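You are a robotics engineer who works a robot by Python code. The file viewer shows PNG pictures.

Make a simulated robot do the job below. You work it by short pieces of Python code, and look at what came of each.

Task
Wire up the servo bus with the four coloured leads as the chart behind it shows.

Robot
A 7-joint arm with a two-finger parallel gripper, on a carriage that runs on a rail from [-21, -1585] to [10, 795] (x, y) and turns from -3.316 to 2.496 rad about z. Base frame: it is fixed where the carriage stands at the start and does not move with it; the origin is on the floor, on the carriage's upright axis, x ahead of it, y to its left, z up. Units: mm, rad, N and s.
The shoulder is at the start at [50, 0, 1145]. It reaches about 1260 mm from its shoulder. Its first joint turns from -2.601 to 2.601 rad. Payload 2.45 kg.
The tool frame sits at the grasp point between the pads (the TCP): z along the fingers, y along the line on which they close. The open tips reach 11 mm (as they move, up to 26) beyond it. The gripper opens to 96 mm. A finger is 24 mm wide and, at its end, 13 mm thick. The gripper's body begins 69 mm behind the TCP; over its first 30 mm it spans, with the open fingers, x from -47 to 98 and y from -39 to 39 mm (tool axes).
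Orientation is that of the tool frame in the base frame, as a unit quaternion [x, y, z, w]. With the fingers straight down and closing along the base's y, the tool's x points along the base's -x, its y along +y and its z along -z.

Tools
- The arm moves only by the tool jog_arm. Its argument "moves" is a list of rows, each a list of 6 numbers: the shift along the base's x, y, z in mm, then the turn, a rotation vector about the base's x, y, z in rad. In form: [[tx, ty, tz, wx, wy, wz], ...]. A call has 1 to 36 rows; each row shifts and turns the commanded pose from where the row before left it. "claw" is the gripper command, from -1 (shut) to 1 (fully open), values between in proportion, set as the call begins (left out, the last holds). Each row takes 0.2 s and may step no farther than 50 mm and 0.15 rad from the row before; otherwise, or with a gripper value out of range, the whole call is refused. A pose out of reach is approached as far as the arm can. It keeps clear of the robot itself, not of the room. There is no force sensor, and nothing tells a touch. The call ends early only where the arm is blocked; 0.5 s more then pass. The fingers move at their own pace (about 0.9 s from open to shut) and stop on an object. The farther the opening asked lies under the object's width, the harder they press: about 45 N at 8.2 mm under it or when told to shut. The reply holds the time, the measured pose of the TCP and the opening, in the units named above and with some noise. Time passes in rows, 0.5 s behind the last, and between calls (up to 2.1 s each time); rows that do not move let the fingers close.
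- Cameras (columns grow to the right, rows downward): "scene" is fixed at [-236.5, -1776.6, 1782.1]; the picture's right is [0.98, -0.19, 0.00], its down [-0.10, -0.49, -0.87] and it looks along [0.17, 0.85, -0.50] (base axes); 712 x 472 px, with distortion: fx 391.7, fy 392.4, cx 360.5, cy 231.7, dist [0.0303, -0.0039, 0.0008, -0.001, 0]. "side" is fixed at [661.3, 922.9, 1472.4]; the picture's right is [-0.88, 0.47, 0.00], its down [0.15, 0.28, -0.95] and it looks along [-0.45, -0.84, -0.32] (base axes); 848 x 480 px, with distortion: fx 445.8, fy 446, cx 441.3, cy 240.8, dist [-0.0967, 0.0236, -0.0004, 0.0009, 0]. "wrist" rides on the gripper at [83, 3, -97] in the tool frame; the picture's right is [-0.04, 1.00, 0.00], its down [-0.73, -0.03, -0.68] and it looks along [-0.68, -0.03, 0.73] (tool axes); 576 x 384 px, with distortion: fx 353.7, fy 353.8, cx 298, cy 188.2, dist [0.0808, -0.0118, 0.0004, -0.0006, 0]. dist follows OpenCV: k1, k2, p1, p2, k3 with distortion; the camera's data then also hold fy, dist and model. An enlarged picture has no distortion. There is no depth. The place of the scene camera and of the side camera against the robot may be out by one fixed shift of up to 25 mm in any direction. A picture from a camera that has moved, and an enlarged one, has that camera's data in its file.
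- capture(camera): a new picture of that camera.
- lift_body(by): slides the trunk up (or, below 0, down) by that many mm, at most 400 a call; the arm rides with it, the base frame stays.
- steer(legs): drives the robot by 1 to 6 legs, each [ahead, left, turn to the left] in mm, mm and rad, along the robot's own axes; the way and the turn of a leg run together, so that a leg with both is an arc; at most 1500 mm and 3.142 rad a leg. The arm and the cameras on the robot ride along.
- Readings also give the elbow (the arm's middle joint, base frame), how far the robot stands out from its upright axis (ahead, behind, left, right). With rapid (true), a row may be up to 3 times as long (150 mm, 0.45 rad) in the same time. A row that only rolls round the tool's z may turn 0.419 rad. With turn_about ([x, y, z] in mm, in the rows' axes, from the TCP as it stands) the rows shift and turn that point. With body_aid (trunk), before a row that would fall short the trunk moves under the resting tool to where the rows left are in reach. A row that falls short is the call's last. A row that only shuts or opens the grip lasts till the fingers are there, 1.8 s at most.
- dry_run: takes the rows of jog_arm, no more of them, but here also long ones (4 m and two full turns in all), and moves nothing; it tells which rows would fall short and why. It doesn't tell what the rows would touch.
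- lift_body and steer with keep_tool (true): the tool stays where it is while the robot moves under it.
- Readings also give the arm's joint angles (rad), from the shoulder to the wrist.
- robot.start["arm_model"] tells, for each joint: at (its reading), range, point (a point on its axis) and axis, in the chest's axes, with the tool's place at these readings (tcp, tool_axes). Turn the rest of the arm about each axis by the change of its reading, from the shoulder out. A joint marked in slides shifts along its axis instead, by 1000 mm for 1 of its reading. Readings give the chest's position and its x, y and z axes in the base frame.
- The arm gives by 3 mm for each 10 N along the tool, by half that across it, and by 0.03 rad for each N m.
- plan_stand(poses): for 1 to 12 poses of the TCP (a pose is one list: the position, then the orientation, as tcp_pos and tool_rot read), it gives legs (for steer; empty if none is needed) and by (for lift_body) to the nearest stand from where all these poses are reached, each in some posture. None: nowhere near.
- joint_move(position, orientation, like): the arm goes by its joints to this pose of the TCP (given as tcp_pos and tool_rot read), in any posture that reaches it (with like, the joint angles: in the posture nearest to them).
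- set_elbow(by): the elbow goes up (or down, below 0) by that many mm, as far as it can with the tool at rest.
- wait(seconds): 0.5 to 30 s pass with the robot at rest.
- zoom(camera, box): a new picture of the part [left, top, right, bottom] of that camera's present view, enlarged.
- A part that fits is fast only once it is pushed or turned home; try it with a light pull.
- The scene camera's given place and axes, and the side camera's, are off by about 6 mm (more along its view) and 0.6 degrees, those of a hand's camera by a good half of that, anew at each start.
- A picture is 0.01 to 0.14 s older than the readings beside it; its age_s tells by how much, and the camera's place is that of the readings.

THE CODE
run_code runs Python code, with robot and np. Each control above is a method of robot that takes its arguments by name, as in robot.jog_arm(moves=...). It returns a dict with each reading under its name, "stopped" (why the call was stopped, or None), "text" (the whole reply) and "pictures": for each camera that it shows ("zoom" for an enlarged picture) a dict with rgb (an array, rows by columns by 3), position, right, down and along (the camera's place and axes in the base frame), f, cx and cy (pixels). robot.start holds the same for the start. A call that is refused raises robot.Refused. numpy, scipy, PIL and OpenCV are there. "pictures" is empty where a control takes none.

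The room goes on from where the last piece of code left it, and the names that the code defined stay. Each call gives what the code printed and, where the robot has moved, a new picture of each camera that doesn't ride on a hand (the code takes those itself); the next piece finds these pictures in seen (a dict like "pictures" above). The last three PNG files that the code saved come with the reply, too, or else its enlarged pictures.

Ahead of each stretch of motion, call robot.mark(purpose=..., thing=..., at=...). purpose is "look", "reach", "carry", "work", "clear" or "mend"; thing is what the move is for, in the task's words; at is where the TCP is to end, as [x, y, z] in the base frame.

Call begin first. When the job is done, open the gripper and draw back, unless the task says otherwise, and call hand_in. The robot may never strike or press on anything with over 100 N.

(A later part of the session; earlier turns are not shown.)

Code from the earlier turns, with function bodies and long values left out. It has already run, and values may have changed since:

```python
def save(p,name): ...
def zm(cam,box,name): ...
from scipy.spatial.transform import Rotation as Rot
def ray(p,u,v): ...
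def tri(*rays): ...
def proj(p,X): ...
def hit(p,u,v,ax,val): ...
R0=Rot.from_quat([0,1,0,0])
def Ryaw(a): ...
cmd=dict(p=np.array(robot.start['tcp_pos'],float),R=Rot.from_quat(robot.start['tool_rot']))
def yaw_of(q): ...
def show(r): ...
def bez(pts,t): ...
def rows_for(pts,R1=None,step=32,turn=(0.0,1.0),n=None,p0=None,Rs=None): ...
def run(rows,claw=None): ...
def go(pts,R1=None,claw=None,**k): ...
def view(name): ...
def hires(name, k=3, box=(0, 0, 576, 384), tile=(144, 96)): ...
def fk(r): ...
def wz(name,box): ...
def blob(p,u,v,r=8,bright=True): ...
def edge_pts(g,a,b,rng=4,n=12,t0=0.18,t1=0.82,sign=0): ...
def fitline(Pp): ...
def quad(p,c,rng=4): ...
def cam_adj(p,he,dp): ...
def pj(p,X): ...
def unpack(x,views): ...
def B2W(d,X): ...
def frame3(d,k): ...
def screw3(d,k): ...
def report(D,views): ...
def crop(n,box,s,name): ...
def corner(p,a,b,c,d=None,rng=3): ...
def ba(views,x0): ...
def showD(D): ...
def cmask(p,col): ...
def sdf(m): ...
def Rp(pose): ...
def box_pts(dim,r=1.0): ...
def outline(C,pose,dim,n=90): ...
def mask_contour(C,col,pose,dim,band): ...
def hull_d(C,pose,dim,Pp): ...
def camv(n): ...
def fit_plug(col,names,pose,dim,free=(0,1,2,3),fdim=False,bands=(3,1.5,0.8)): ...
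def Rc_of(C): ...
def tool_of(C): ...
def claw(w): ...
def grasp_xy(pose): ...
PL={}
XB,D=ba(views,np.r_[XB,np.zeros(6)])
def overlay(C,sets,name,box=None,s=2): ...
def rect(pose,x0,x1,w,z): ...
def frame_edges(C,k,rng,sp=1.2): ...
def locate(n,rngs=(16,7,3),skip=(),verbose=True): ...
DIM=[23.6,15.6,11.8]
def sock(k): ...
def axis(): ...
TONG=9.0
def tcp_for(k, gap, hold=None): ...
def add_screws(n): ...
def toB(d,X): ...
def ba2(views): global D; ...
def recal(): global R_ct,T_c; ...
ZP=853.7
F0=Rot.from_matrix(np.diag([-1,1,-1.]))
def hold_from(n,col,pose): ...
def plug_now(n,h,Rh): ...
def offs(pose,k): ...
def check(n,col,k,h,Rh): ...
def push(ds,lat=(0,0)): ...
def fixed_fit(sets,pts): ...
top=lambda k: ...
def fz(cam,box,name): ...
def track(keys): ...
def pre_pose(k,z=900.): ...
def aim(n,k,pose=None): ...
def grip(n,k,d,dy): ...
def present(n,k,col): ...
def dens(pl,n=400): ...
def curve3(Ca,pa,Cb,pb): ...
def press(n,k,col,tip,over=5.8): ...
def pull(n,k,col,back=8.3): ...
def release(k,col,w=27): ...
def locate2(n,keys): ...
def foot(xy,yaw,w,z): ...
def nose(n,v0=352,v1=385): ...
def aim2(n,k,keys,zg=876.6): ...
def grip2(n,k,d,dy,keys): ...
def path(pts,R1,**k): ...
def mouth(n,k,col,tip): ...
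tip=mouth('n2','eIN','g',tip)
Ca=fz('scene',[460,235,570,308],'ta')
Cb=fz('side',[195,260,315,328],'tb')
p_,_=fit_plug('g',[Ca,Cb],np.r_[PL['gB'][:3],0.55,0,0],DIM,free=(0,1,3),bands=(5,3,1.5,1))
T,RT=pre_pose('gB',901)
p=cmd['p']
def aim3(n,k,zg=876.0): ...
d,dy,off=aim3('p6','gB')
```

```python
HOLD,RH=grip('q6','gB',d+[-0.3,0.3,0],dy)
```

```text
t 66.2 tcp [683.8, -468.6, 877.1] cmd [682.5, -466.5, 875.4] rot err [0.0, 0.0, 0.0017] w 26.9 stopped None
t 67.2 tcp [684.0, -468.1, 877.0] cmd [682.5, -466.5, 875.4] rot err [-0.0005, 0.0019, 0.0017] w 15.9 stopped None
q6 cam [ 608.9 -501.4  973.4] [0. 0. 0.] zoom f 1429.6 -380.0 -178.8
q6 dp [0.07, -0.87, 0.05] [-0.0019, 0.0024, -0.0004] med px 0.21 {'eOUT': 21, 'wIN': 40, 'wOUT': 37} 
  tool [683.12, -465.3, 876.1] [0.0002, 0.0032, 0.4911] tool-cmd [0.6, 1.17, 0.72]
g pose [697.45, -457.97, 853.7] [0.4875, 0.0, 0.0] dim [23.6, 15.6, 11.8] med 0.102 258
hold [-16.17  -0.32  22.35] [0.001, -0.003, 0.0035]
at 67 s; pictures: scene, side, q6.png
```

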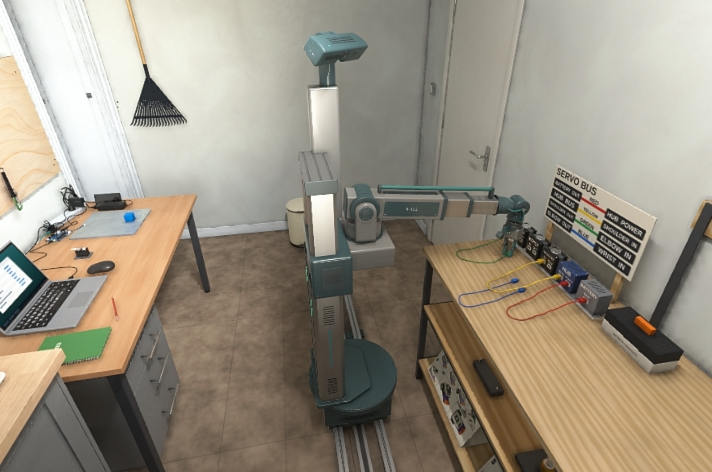

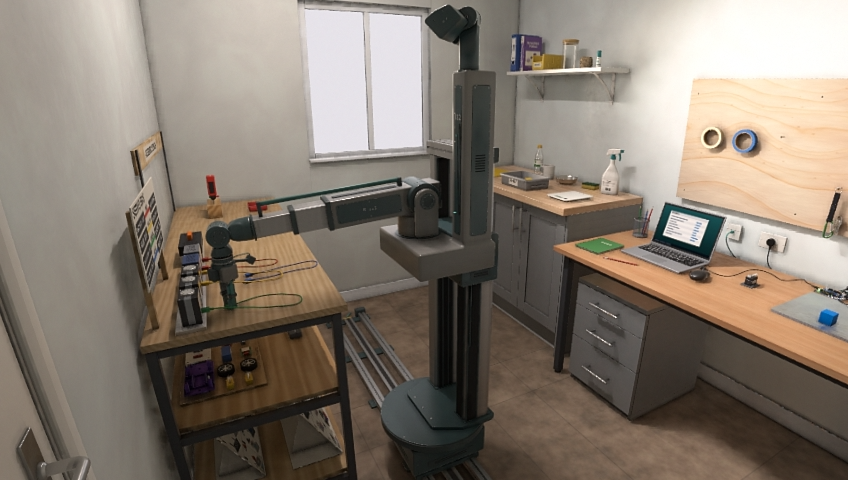

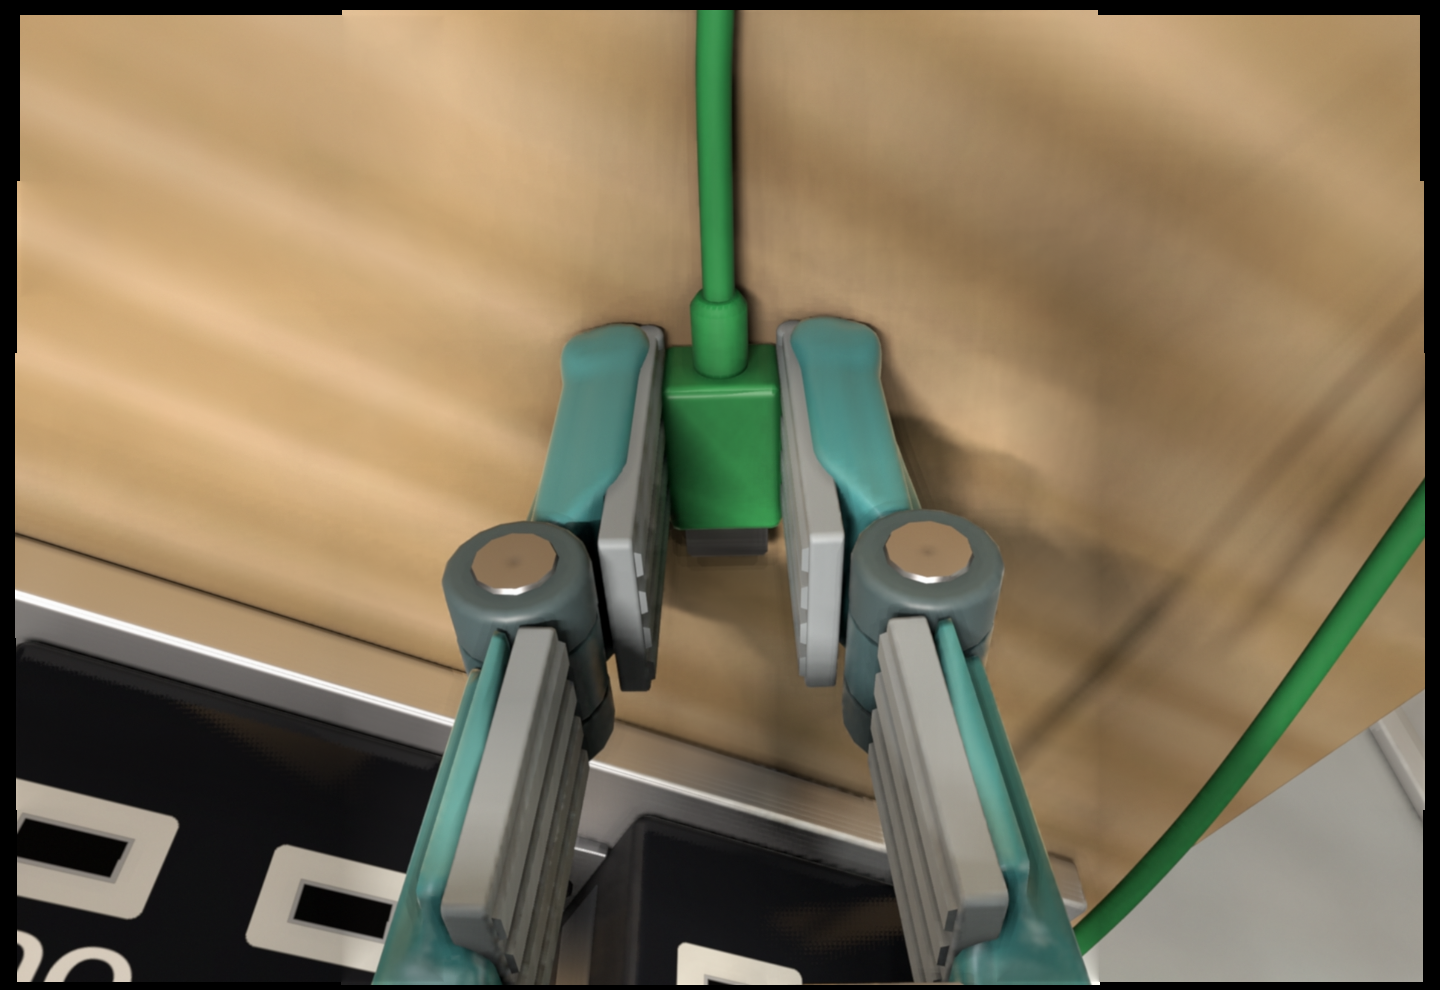

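```python
RH=Rot.from_rotvec([0.0,-0.002,0.0])*F0
OFF=np.array([0.9,-0.3,0.5])
T=tcp_for('sOUT',TONG+5)-OFF; print(T)
robot.mark(purpose='carry',thing='green lead, second plug to SHOULDER OUT',at=(T+[14,0,0]).tolist())
p=cmd['p']
rows=path([p+[0,0,70],[692,-520,960],[705,-620,975],[708,T[1]-8,950],[705,T[1]-2,T[2]-2],[T[0]-16,T[1],T[2]],T],Ryaw(D['psi']-0.003),step=22,turn=(0.1,0.6))
```

```text
[ 731.42 -630.83  914.18]
[[683, -467, 886], [683, -470, 901], [685, -480, 918], [687, -497, 934], [691, -520, 945], [695, -546, 952], [699, -572, 954], [702, -597, 951], [706, -618, 941], [711, -630, 926], [721, -631, 915], [731, -631, 914]]
at 67 s; pictures: none, as the robot has not moved
```

```python
r=run(rows)
tip=present('o1','sOUT','g'); Ca=fz('scene',[445,225,595,325],'ta')
```

```text
t 70.2 tcp [733.0, -632.3, 914.9] cmd [731.4, -630.8, 914.2] rot err [-0.002, -0.002, 0.0026] w 15.9 stopped None
o1 cam [ 650.  -626.  1010.9] [0. 0. 0.] zoom f 1429.6 -380.0 -178.8
o1 dp [-0.45, 0.07, 0.79] [-0.0006, 0.0016, -0.0012] med px 0.11 {'wOUT': 30, 'sIN': 15, 'sOUT': 19, 'hBUS': 44, 'hPOW': 18} 
  tool [732.52, -629.36, 914.5] [-0.0005, 0.0012, -0.0112] tool-cmd [1.1, 1.47, 0.31]
pred [ 748.65 -629.87  892.12] [-0.0112, -0.0008, -0.0005] tip, front rel. socket [-4.85  1.77 -0.2 ] [-13.85   1.76  -0.21]
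g pose [748.25, -630.04, 892.12] [-0.025, -0.0008, -0.0005] dim [23.6, 15.6, 11.8] med 0.155 200
fit tip, front [-5.25  1.46 -0.2 ] [-14.25   1.58  -0.21]
at 70 s; pictures: scene, side, o1.png, o.png, ta.png
```

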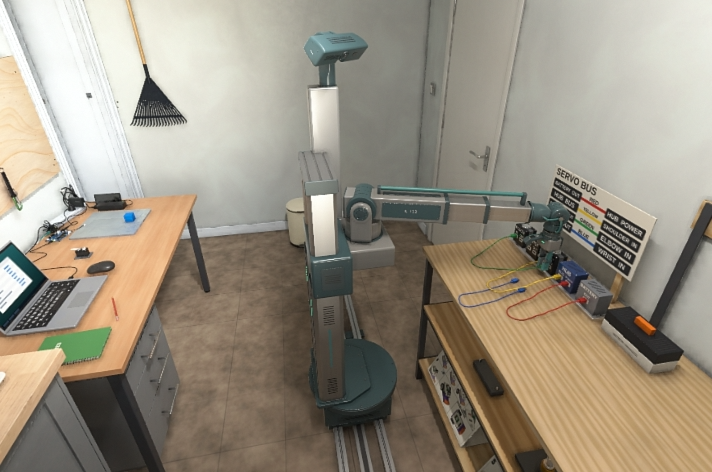

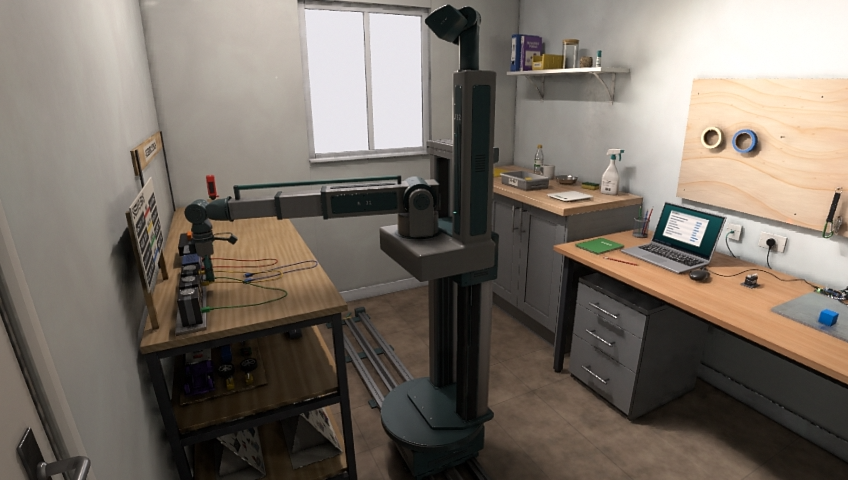

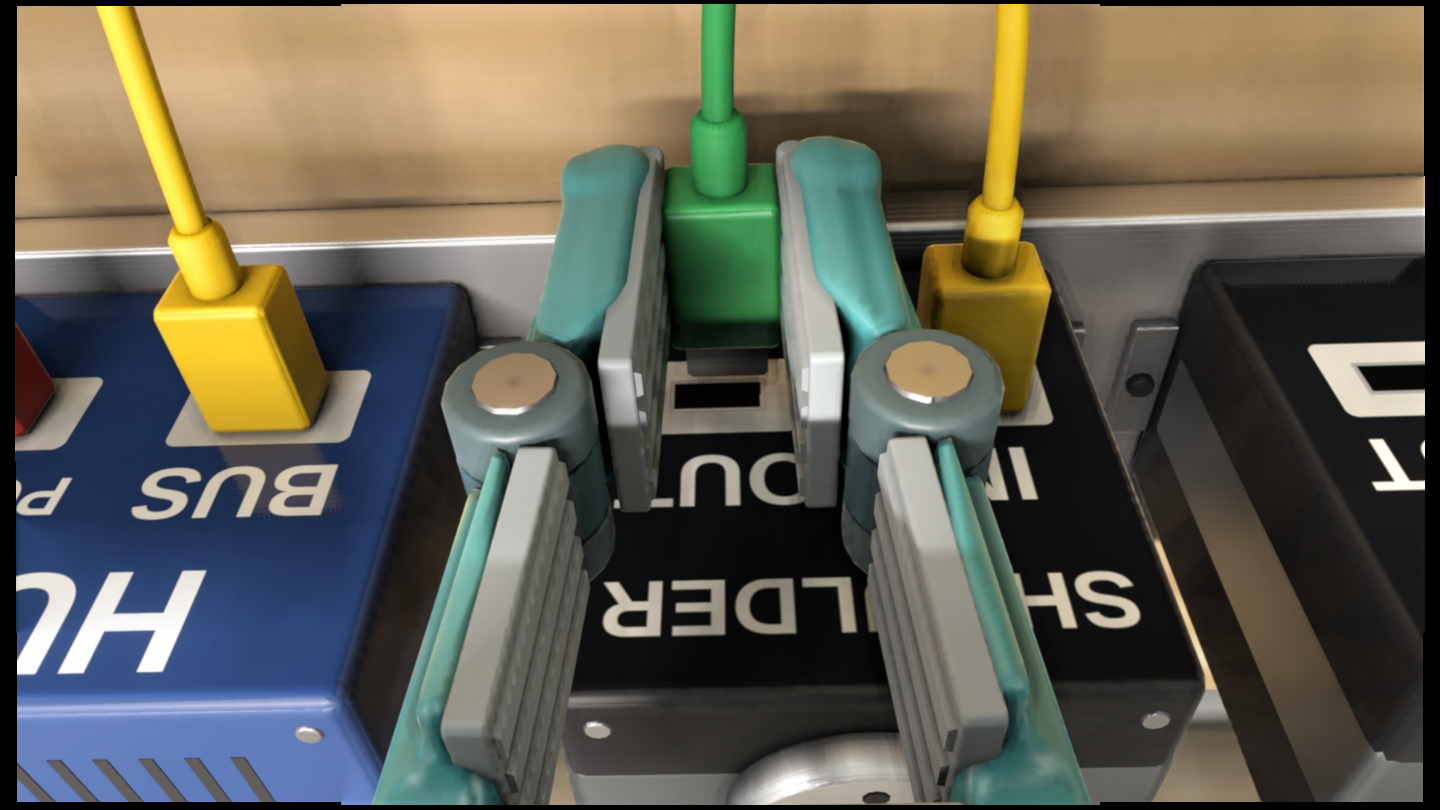

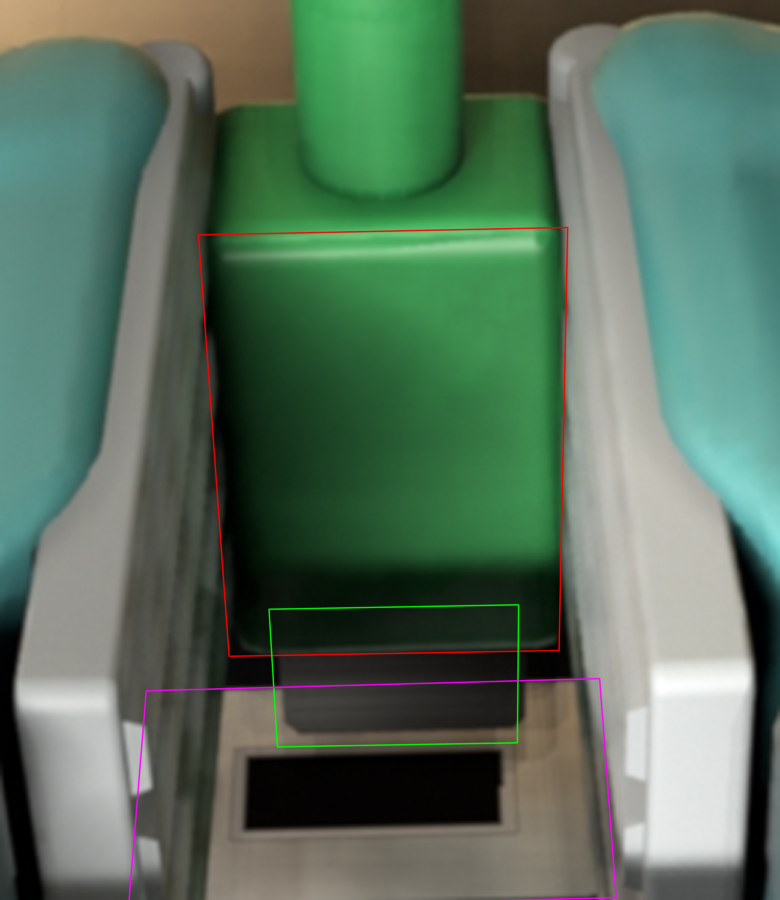

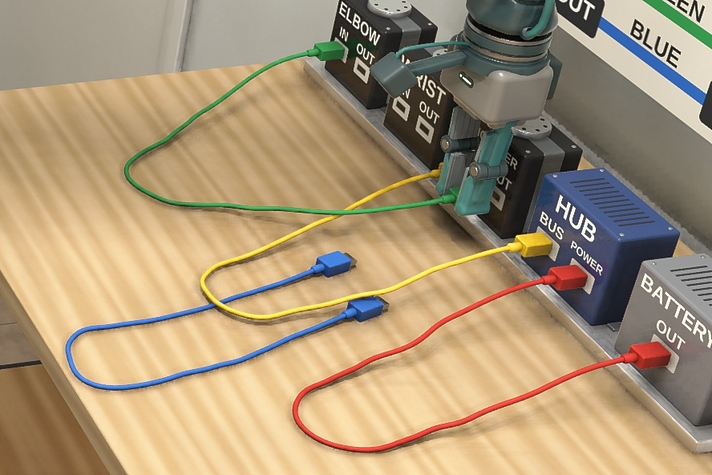

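```python
tip=mouth('o2','sOUT','g',tip*[1,0.95,1])
if abs(tip[1])<0.9 and abs(tip[2])<0.9:
    front=press('o3','sOUT','g',tip*[1,0.7,0.7],over=5.8); print(nose('o3',345,380))
```

```text
t 71.0 tcp [736.4, -633.7, 915.3] cmd [734.6, -632.5, 914.4] rot err [-0.002, -0.002, 0.0026] w 15.9 stopped None
o2 cam [ 653.2 -628.3 1012.1] [0. 0. 0.] zoom f 1429.6 -380.0 -178.8
o2 dp [-0.88, 0.67, 0.16] [-0.0012, 0.0016, -0.0008] med px 0.11 {'wOUT': 26, 'sIN': 15, 'sOUT': 17, 'hBUS': 44, 'hPOW': 19} 
  tool [735.31, -630.98, 915.08] [-0.0001, 0.001, -0.0107] tool-cmd [0.66, 1.56, 0.7]
pred [ 751.45 -631.47  892.71] [-0.0107, -0.001, -0.0002] tip, front rel. socket [-2.03  0.2   0.39] [-11.03   0.19   0.38]
g pose [751.02, -631.57, 892.71] [-0.0173, -0.001, -0.0002] dim [23.6, 15.6, 11.8] med 0.135 198
fit tip, front [-2.46  0.04  0.39] [-11.46   0.09   0.38]
t 72.4 tcp [746.2, -633.0, 914.9] cmd [751.5, -632.9, 914.1] rot err [-0.0019, 0.01, 0.0026] w 15.9 stopped None
o3 cam [ 664.8 -627.3 1012.1] [0. 0. 0.] zoom f 1429.6 -380.0 -178.8
o3 dp [0.12, -0.33, 0.9] [-0.001, 0.0, -0.0003] med px 0.1 {'wOUT': 18, 'sIN': 17, 'hBUS': 44, 'hPOW': 15} 
  tool [746.79, -631.11, 914.89] [-0.0006, 0.0122, -0.0118] tool-cmd [-4.68, 1.77, 0.78]
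pred [ 762.68 -631.63  892.34] [-0.0118, 0.0102, -0.0006] tip, front rel. socket [ 9.2   0.16 -0.09] [0.2  0.16 0.01]
g pose [762.81, -631.67, 892.34] [-0.0135, 0.0102, -0.0006] dim [23.6, 15.6, 11.8] med 0.101 138
fit tip, front [ 9.33  0.11 -0.09] [0.33 0.13 0.01]
(np.float64(360.33), np.float64(211.11))
at 72 s; pictures: scene, side, o2.png, o3.png, o.png
```

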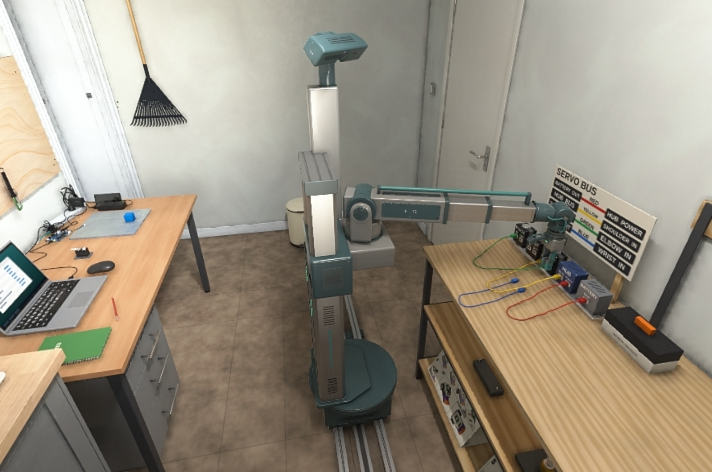

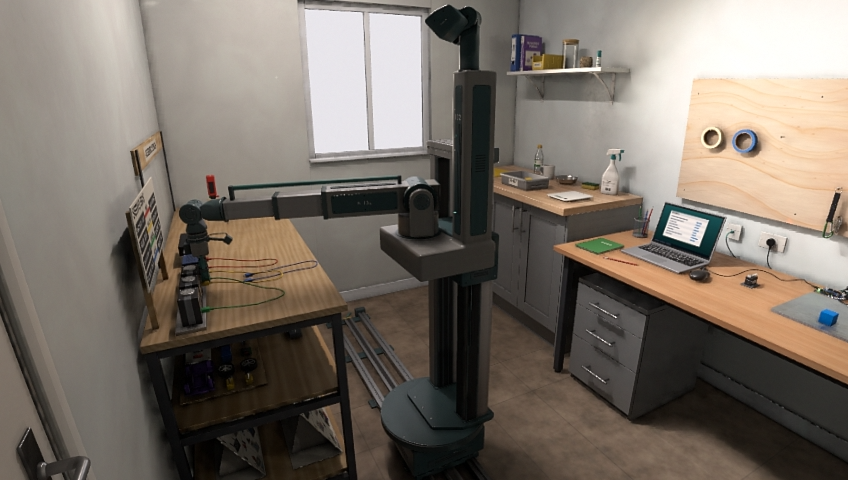

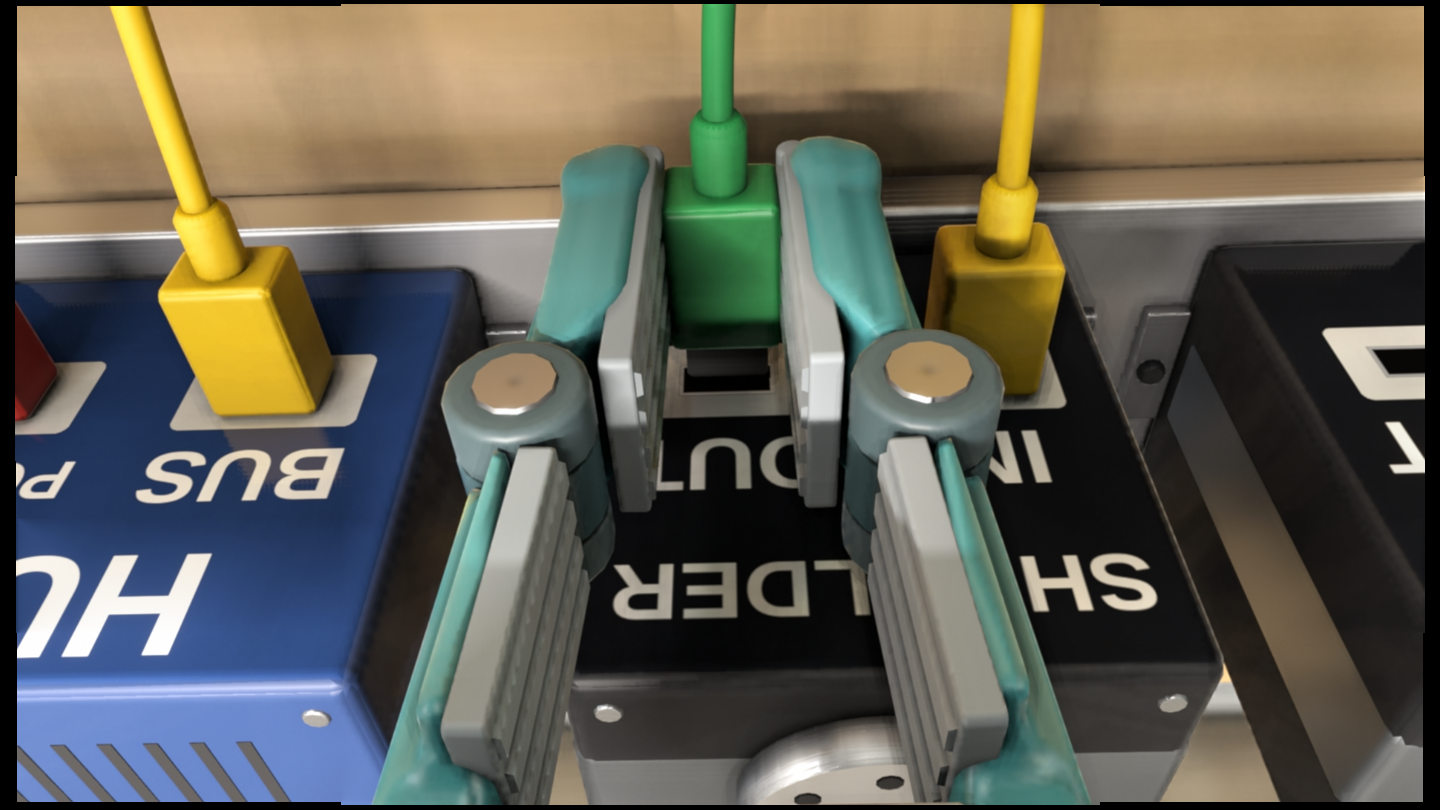

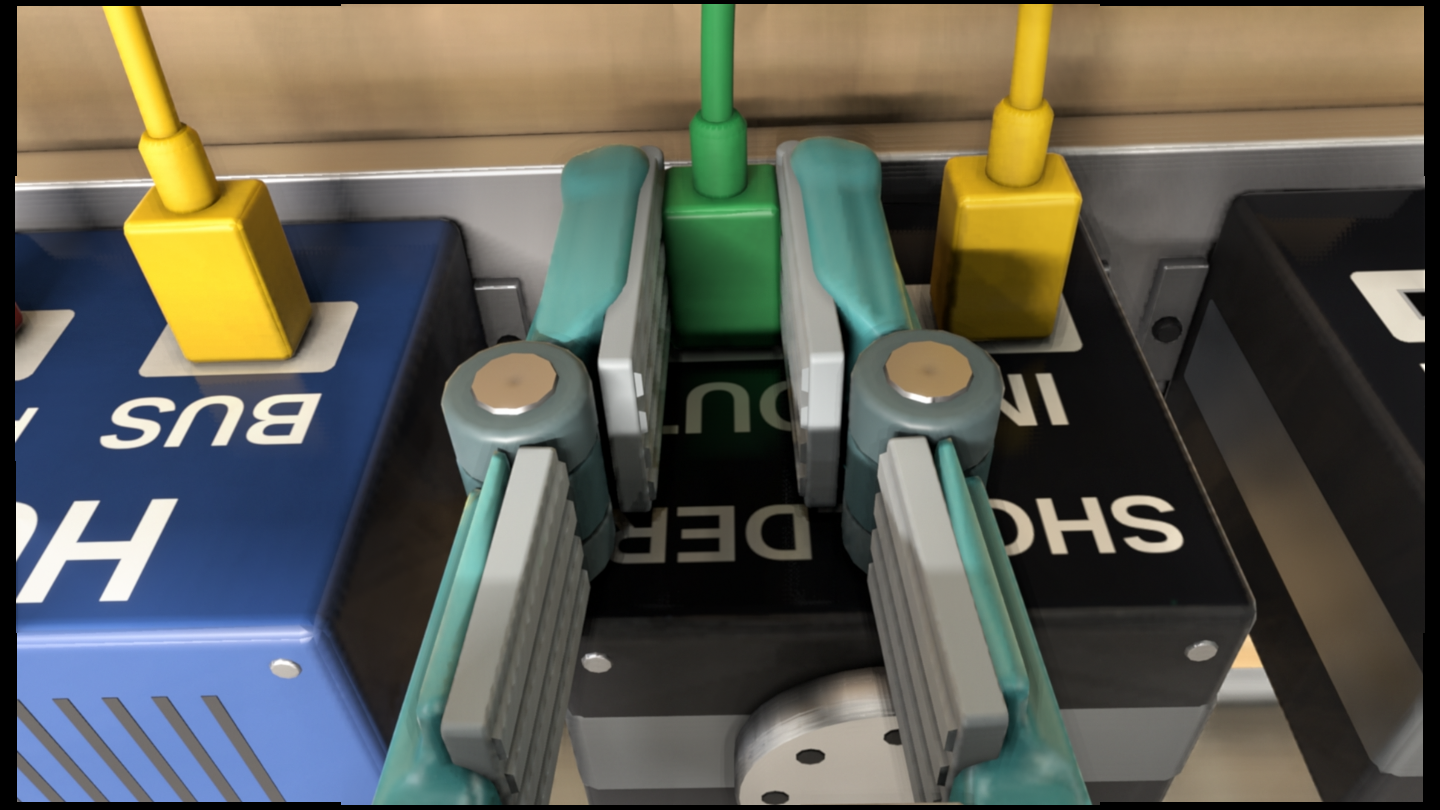

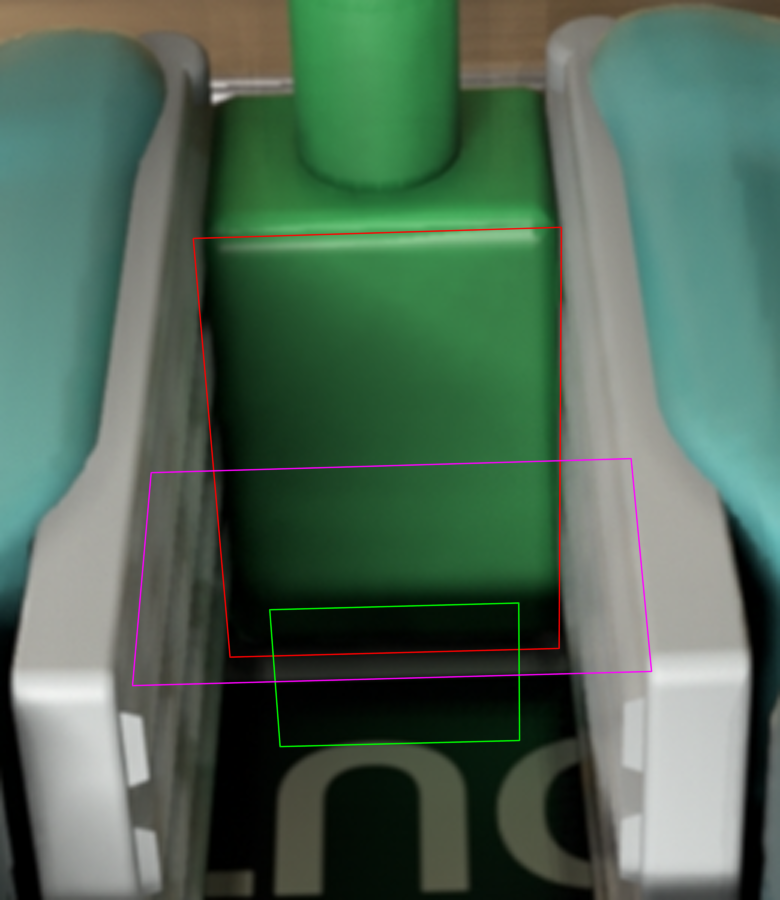

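```python
pull('o4','sOUT','g',8.3); print(nose('o4',345,380))
Ca=fz('scene',[455,245,565,318],'ta'); Cb=fz('side',[205,250,325,318],'tb')
```

```text
t 73.1 tcp [745.9, -632.9, 914.6] cmd [743.2, -632.8, 914.1] rot err [-0.0, -0.004, 0.0006] w 15.9 stopped None
o4 cam [ 662.5 -628.5 1012.3] [0. 0. 0.] zoom f 1429.6 -380.0 -178.8
o4 dp [0.63, 0.99, -0.84] [0.0002, 0.0012, -0.0009] med px 0.12 {'wOUT': 18, 'sIN': 16, 'hBUS': 43, 'hPOW': 15} 
  tool [746.47, -631.08, 914.6] [-0.0017, -0.0028, -0.0116] tool-cmd [3.29, 1.7, 0.49]
front rel. socket [ 0.21  0.17 -0.04]
(np.float64(361.13), np.float64(211.16))
at 73 s; pictures: scene, side, o4.png, ta.png, tb.png
```

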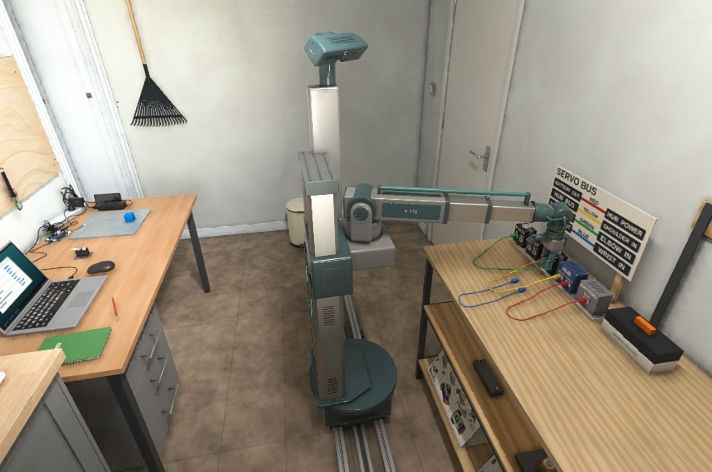

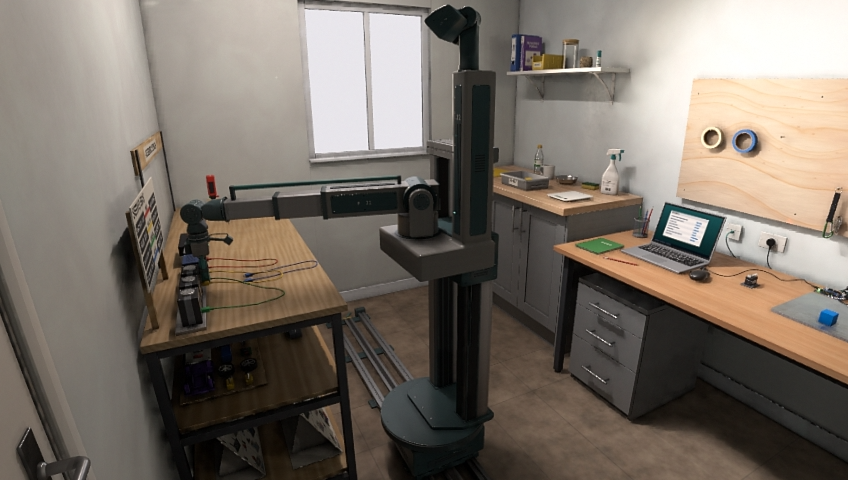

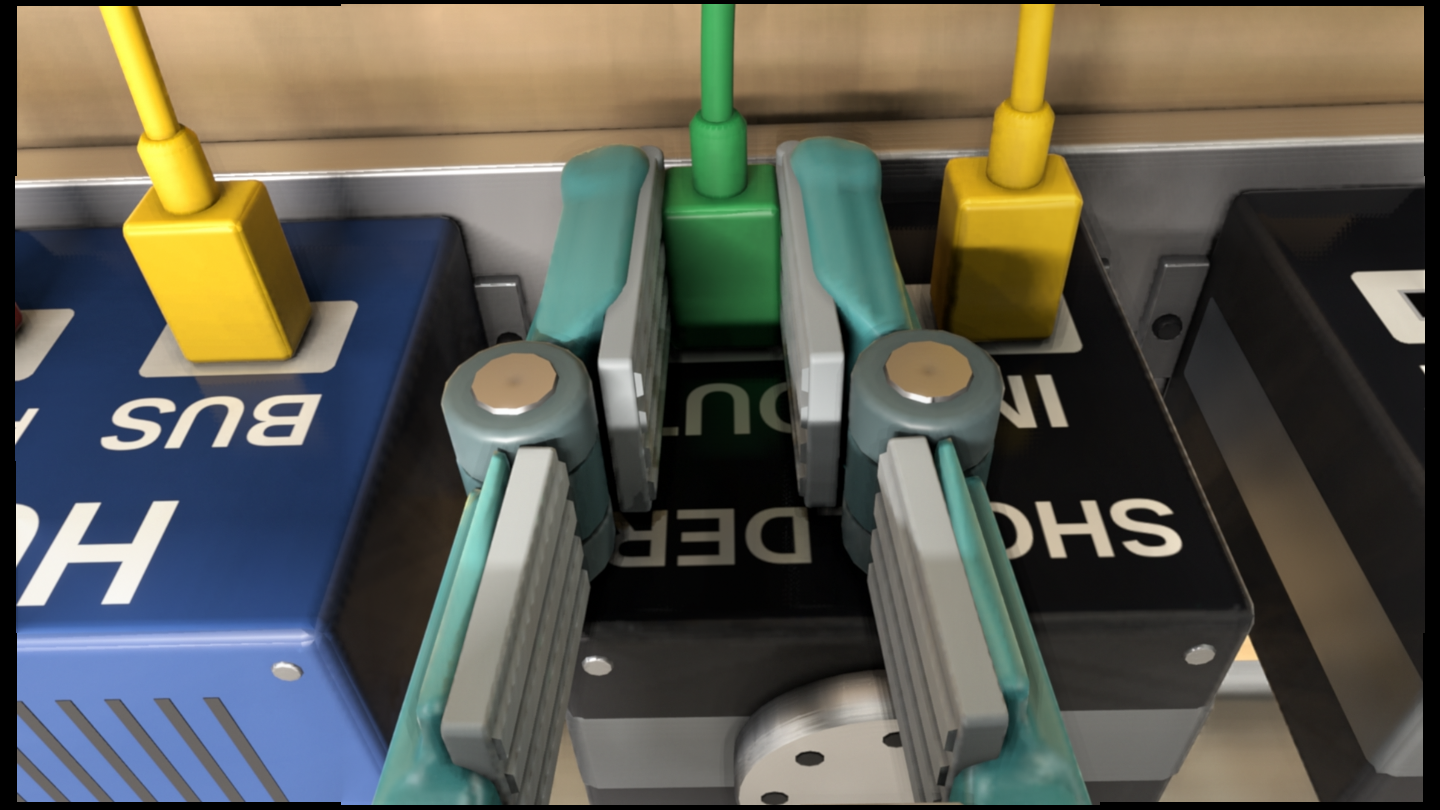

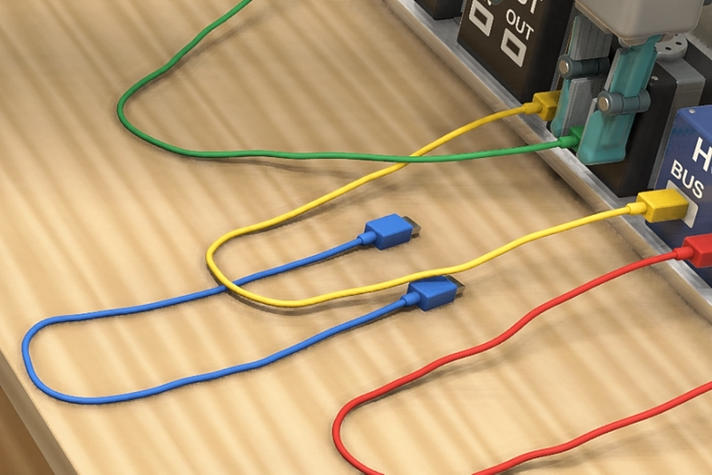

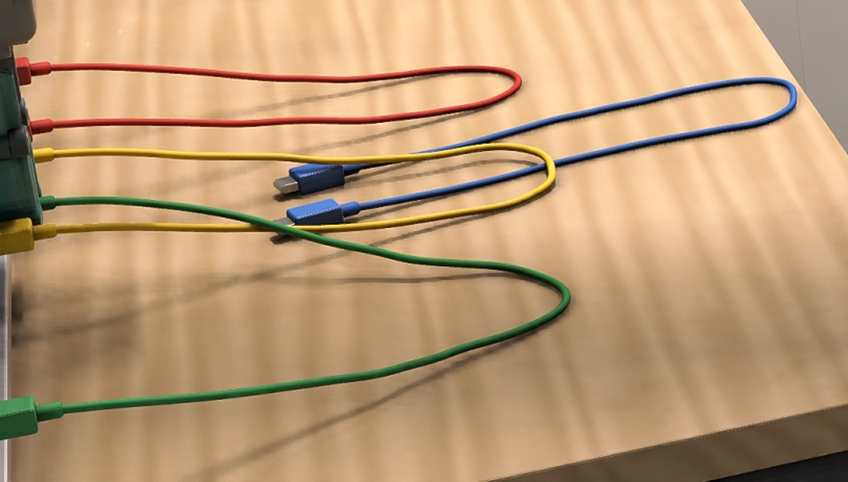

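```python
print('yA');print(curve3(Ca,[(480,121),(440,141),(400,165),(360,183),(320,201),(280,219),(240,233),(215,248)],Cb,[(55,229),(120,227),(200,227),(300,229),(380,226),(450,215),(510,205),(540,195),(552,180)]).round(0))
print('yB');print(curve3(Ca,[(600,217),(560,228),(520,242),(480,261),(440,273),(400,281),(360,291),(320,300),(280,304),(245,293)],Cb,[(55,153),(120,152),(200,156),(300,158),(380,159),(440,154),(490,146),(530,148),(548,160)]).round(0))
print('g');print(curve3(Ca,[(520,151),(480,155),(440,159),(400,159),(350,156),(300,157),(250,153),(200,155)],Cb,[(60,202),(130,201),(200,209),(260,222),(320,240),(380,254),(440,262),(500,267),(540,277),(565,292)]).round(0))
print('red',[hit(Ca,*uv,2,z).round(0) for uv,z in[((520,325),872),((480,349),866),((440,362),861),((400,383),856)]])
for k in['bA','bB']:
    p_,_=fit_plug('b',[Ca,Cb],PL[k],DIM,free=(0,1,3),bands=(3,1.5,1)); print(k,p_[:2]-PL[k][:2],grasp_xy(PL[k]))
```

```text
yA
[[ 700. -594.  888.    0.]
 [ 671. -599.  880.    0.]
 [ 642. -605.  870.    0.]
 [ 614. -608.  863.    0.]
 [ 586. -613.  856.    0.]
 [ 556. -620.  852.    0.]
 [ 528. -625.  849.    0.]
 [ 507. -633.  848.    0.]]
yB
[[ 710. -702.  890.    0.]
 [ 685. -701.  885.    0.]
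 [ 661. -701.  879.    0.]
 [ 634. -704.  871.    0.]
 [ 610. -704.  866.    0.]
 [ 587. -701.  862.    0.]
 [ 562. -701.  858.    0.]
 [ 537. -701.  856.    0.]
 [ 513. -699.  855.    0.]
 [ 498. -685.  855.    0.]]
g
[[ 704. -630.  889.    0.]
 [ 682. -623.  885.    0.]
 [ 661. -616.  879.    0.]
 [ 641. -604.  874.    0.]
 [ 619. -587.  868.    0.]
 [ 595. -572.  860.    0.]
 [ 569. -556.  856.    0.]
 [ 541. -545.  851.    0.]]
red [array([ 623., -763.,  872.]), array([ 594., -771.,  866.]), array([ 570., -772.,  861.]), array([ 543., -779.,  856.])]
b pose [624.2, -642.12, 852.93] [0.3238, 0.0, 0.0] dim [23.6, 15.6, 11.8] med 0.343 65
bA [-0.27  1.61] [ 608.35 -647.27]
b pose [617.61, -700.1, 853.34] [0.3787, 0.0, 0.0] dim [23.6, 15.6, 11.8] med 0.28 49
bB [-0.34  1.85] [ 601.92 -705.87]
at 73 s; pictures: none, as the robot has not moved
```

```python
release('sOUT','g',24.5)
OFF=np.array([0.6,0.3,0.8])
T,RT=pre_pose('bA',901); print(T)
robot.mark(purpose='reach',thing='blue lead, first plug',at=np.r_[grasp_xy(PL['bA']),876].tolist())
p=cmd['p']
r=run(path([p+[-4,0,36],p+[-20,0,42],[T[0]+12,T[1],950],[T[0],T[1],928],T],RT,step=22,turn=(0.2,0.9)))
d,dy=aim2('p7','bA',['bA','bB'],zg=875.6)
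C=camv('p7'); overlay(C,[(f,(255,255,255)) for f in foot(grasp_xy(PL['bA']),PL['bA'][3],24.5,858)],'o.png',(300,100,1100,700),1)
```

```text
t 73.9 tcp [745.0, -633.5, 916.3] cmd [743.2, -632.8, 914.1] rot err [-0.002, 0.0, 0.0026] w 24.5 stopped None
[ 607.75 -647.57  900.2 ]
[[741, -633, 925], [731, -634, 939], [711, -636, 946], [686, -639, 947], [660, -642, 944], [636, -644, 937], [618, -647, 926], [609, -648, 911], [608, -648, 900]]
t 76.3 tcp [608.9, -647.1, 901.8] cmd [607.8, -647.6, 900.2] rot err [0.0022, -0.0018, 0.0] w 24.5 stopped None
p7 cam [ 526.5 -661.2  997.4] [0. 0. 0.] zoom f 1429.6 -380.0 -178.8
p7 dp [-0.24, -0.38, -0.02] [-0.0012, -0.0027, -0.0006] {'bA': (217, 0.09), 'bB': (131, 0.13)} 19 
  tool [608.33, -646.06, 900.61] [0.003, -0.0037, 0.2133] tool-cmd [0.58, 1.51, 0.41] read [ 608.9 -647.1  901.8]
b pose [623.92, -643.75, 853.7] [0.219, 0.0, 0.0] dim [23.6, 15.6, 11.8] med 0.07 212
to grasp [ -0.51  -1.27 -25.01] yaw 0.0057
at 76 s; pictures: scene, side, p7.png, o.png
```

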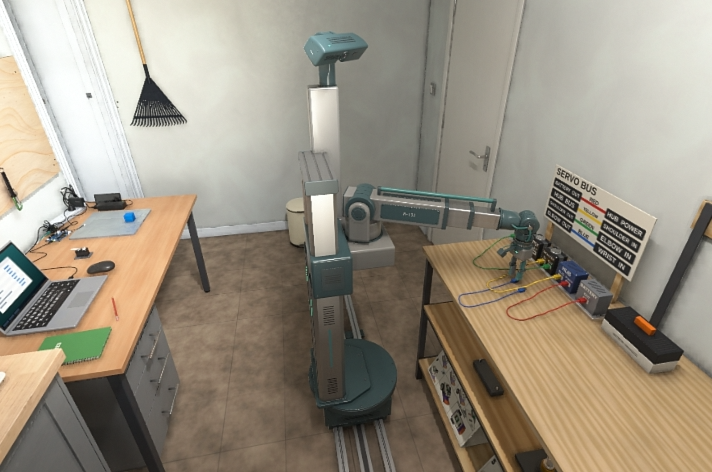

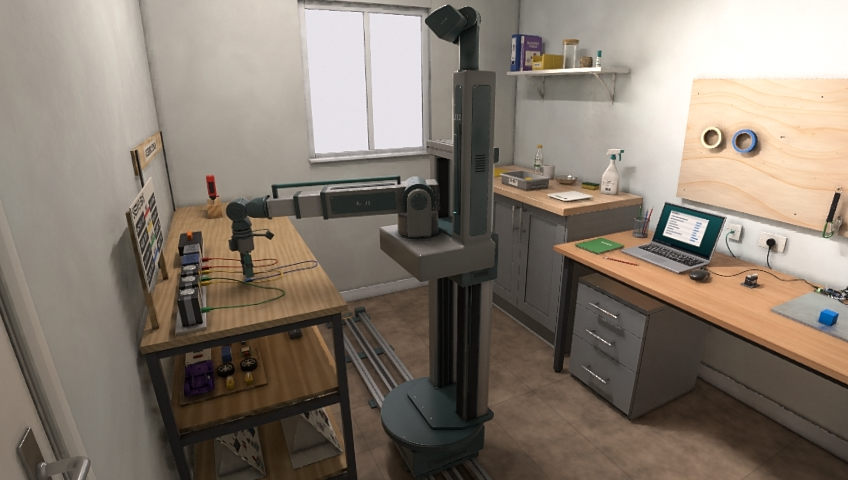

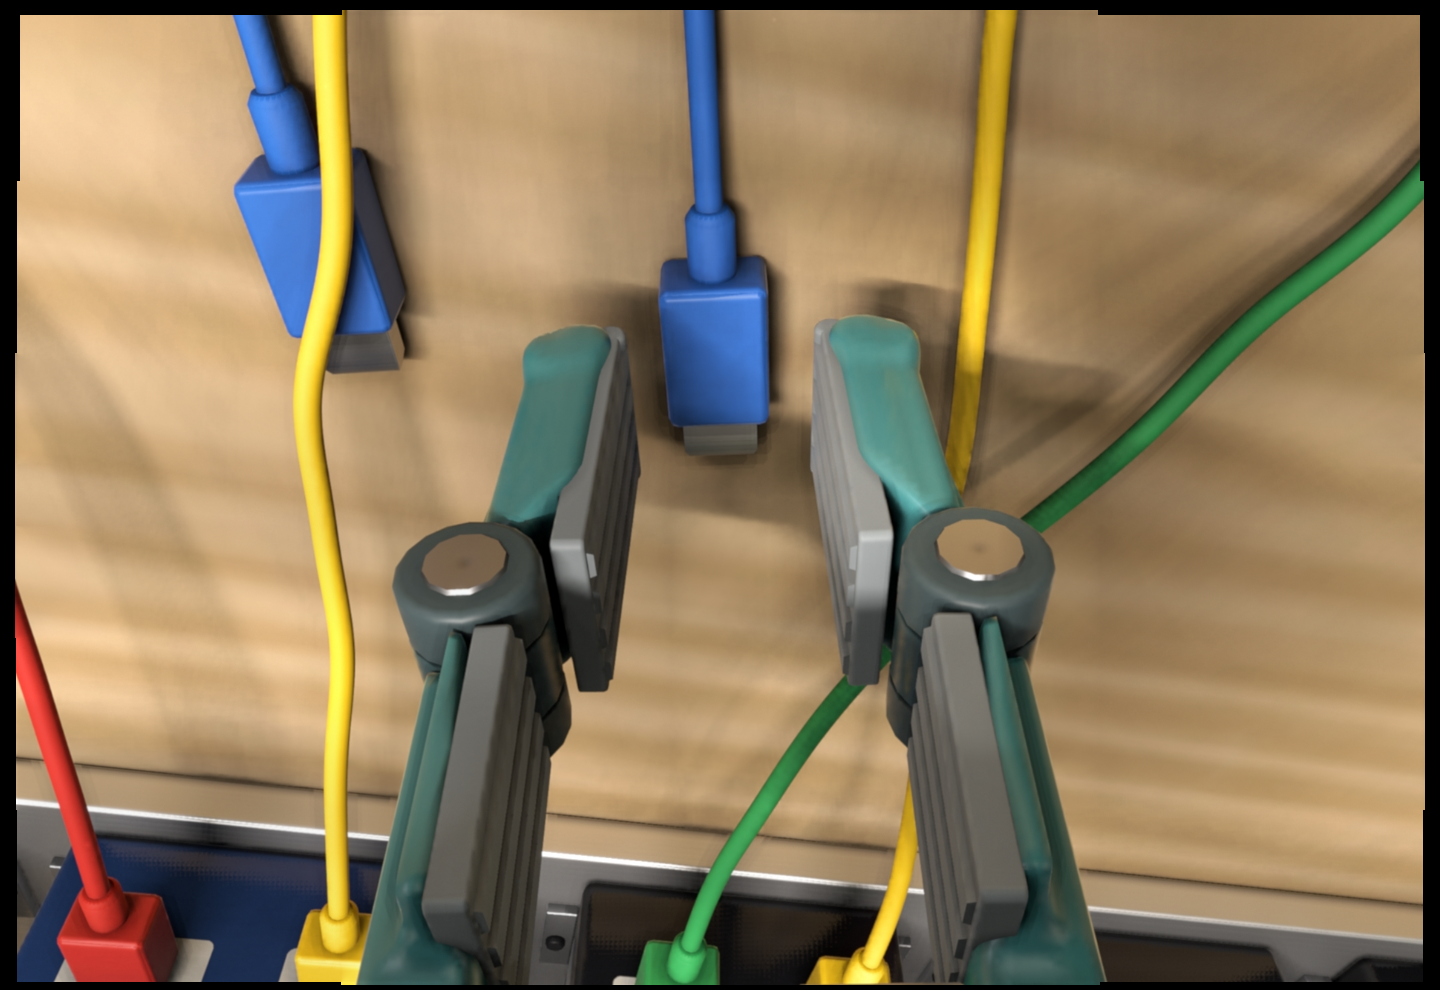

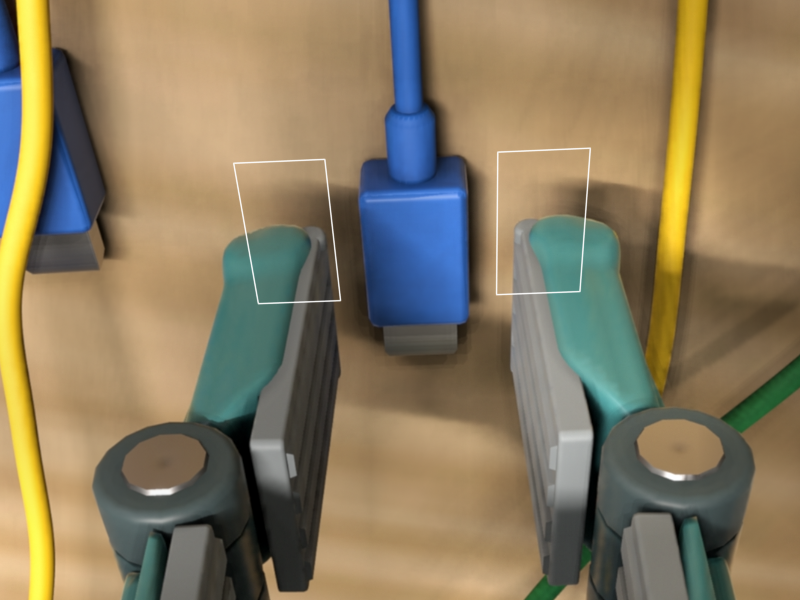

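```python
ZP=853.2
HOLD,RH=grip2('q7','bA',d+[0.3,0.3,0],dy,['bB'])
```

```text
t 77.4 tcp [609.2, -648.4, 877.6] cmd [607.5, -648.5, 875.2] rot err [0.0022, -0.0018, 0.0023] w 24.5 stopped None
t 78.4 tcp [609.2, -648.4, 877.3] cmd [607.5, -648.5, 875.2] rot err [0.0022, -0.0018, 0.0023] w 16.0 stopped None
q7 cam [ 525.5 -663.4  973.5] [0. 0. 0.] zoom f 1429.6 -380.0 -178.8
q7 dp [0.15, 0.59, 0.93] [0.0, -0.0003, 0.0002] {'bB': (151, 0.05)} 0 
  tool [607.45, -646.62, 877.53] [0.0039, -0.0021, 0.2206] tool-cmd [-0.09, 1.93, 2.34] read [ 609.2 -648.4  877.3]
b pose [624.43, -643.0, 853.2] [0.2186, 0.0, 0.0] dim [23.6, 15.6, 11.8] med 0.098 215
hold [-17.3   -0.27  24.37] [0.0036, 0.0025, 0.002]
at 78 s; pictures: scene, side, q7.png
```

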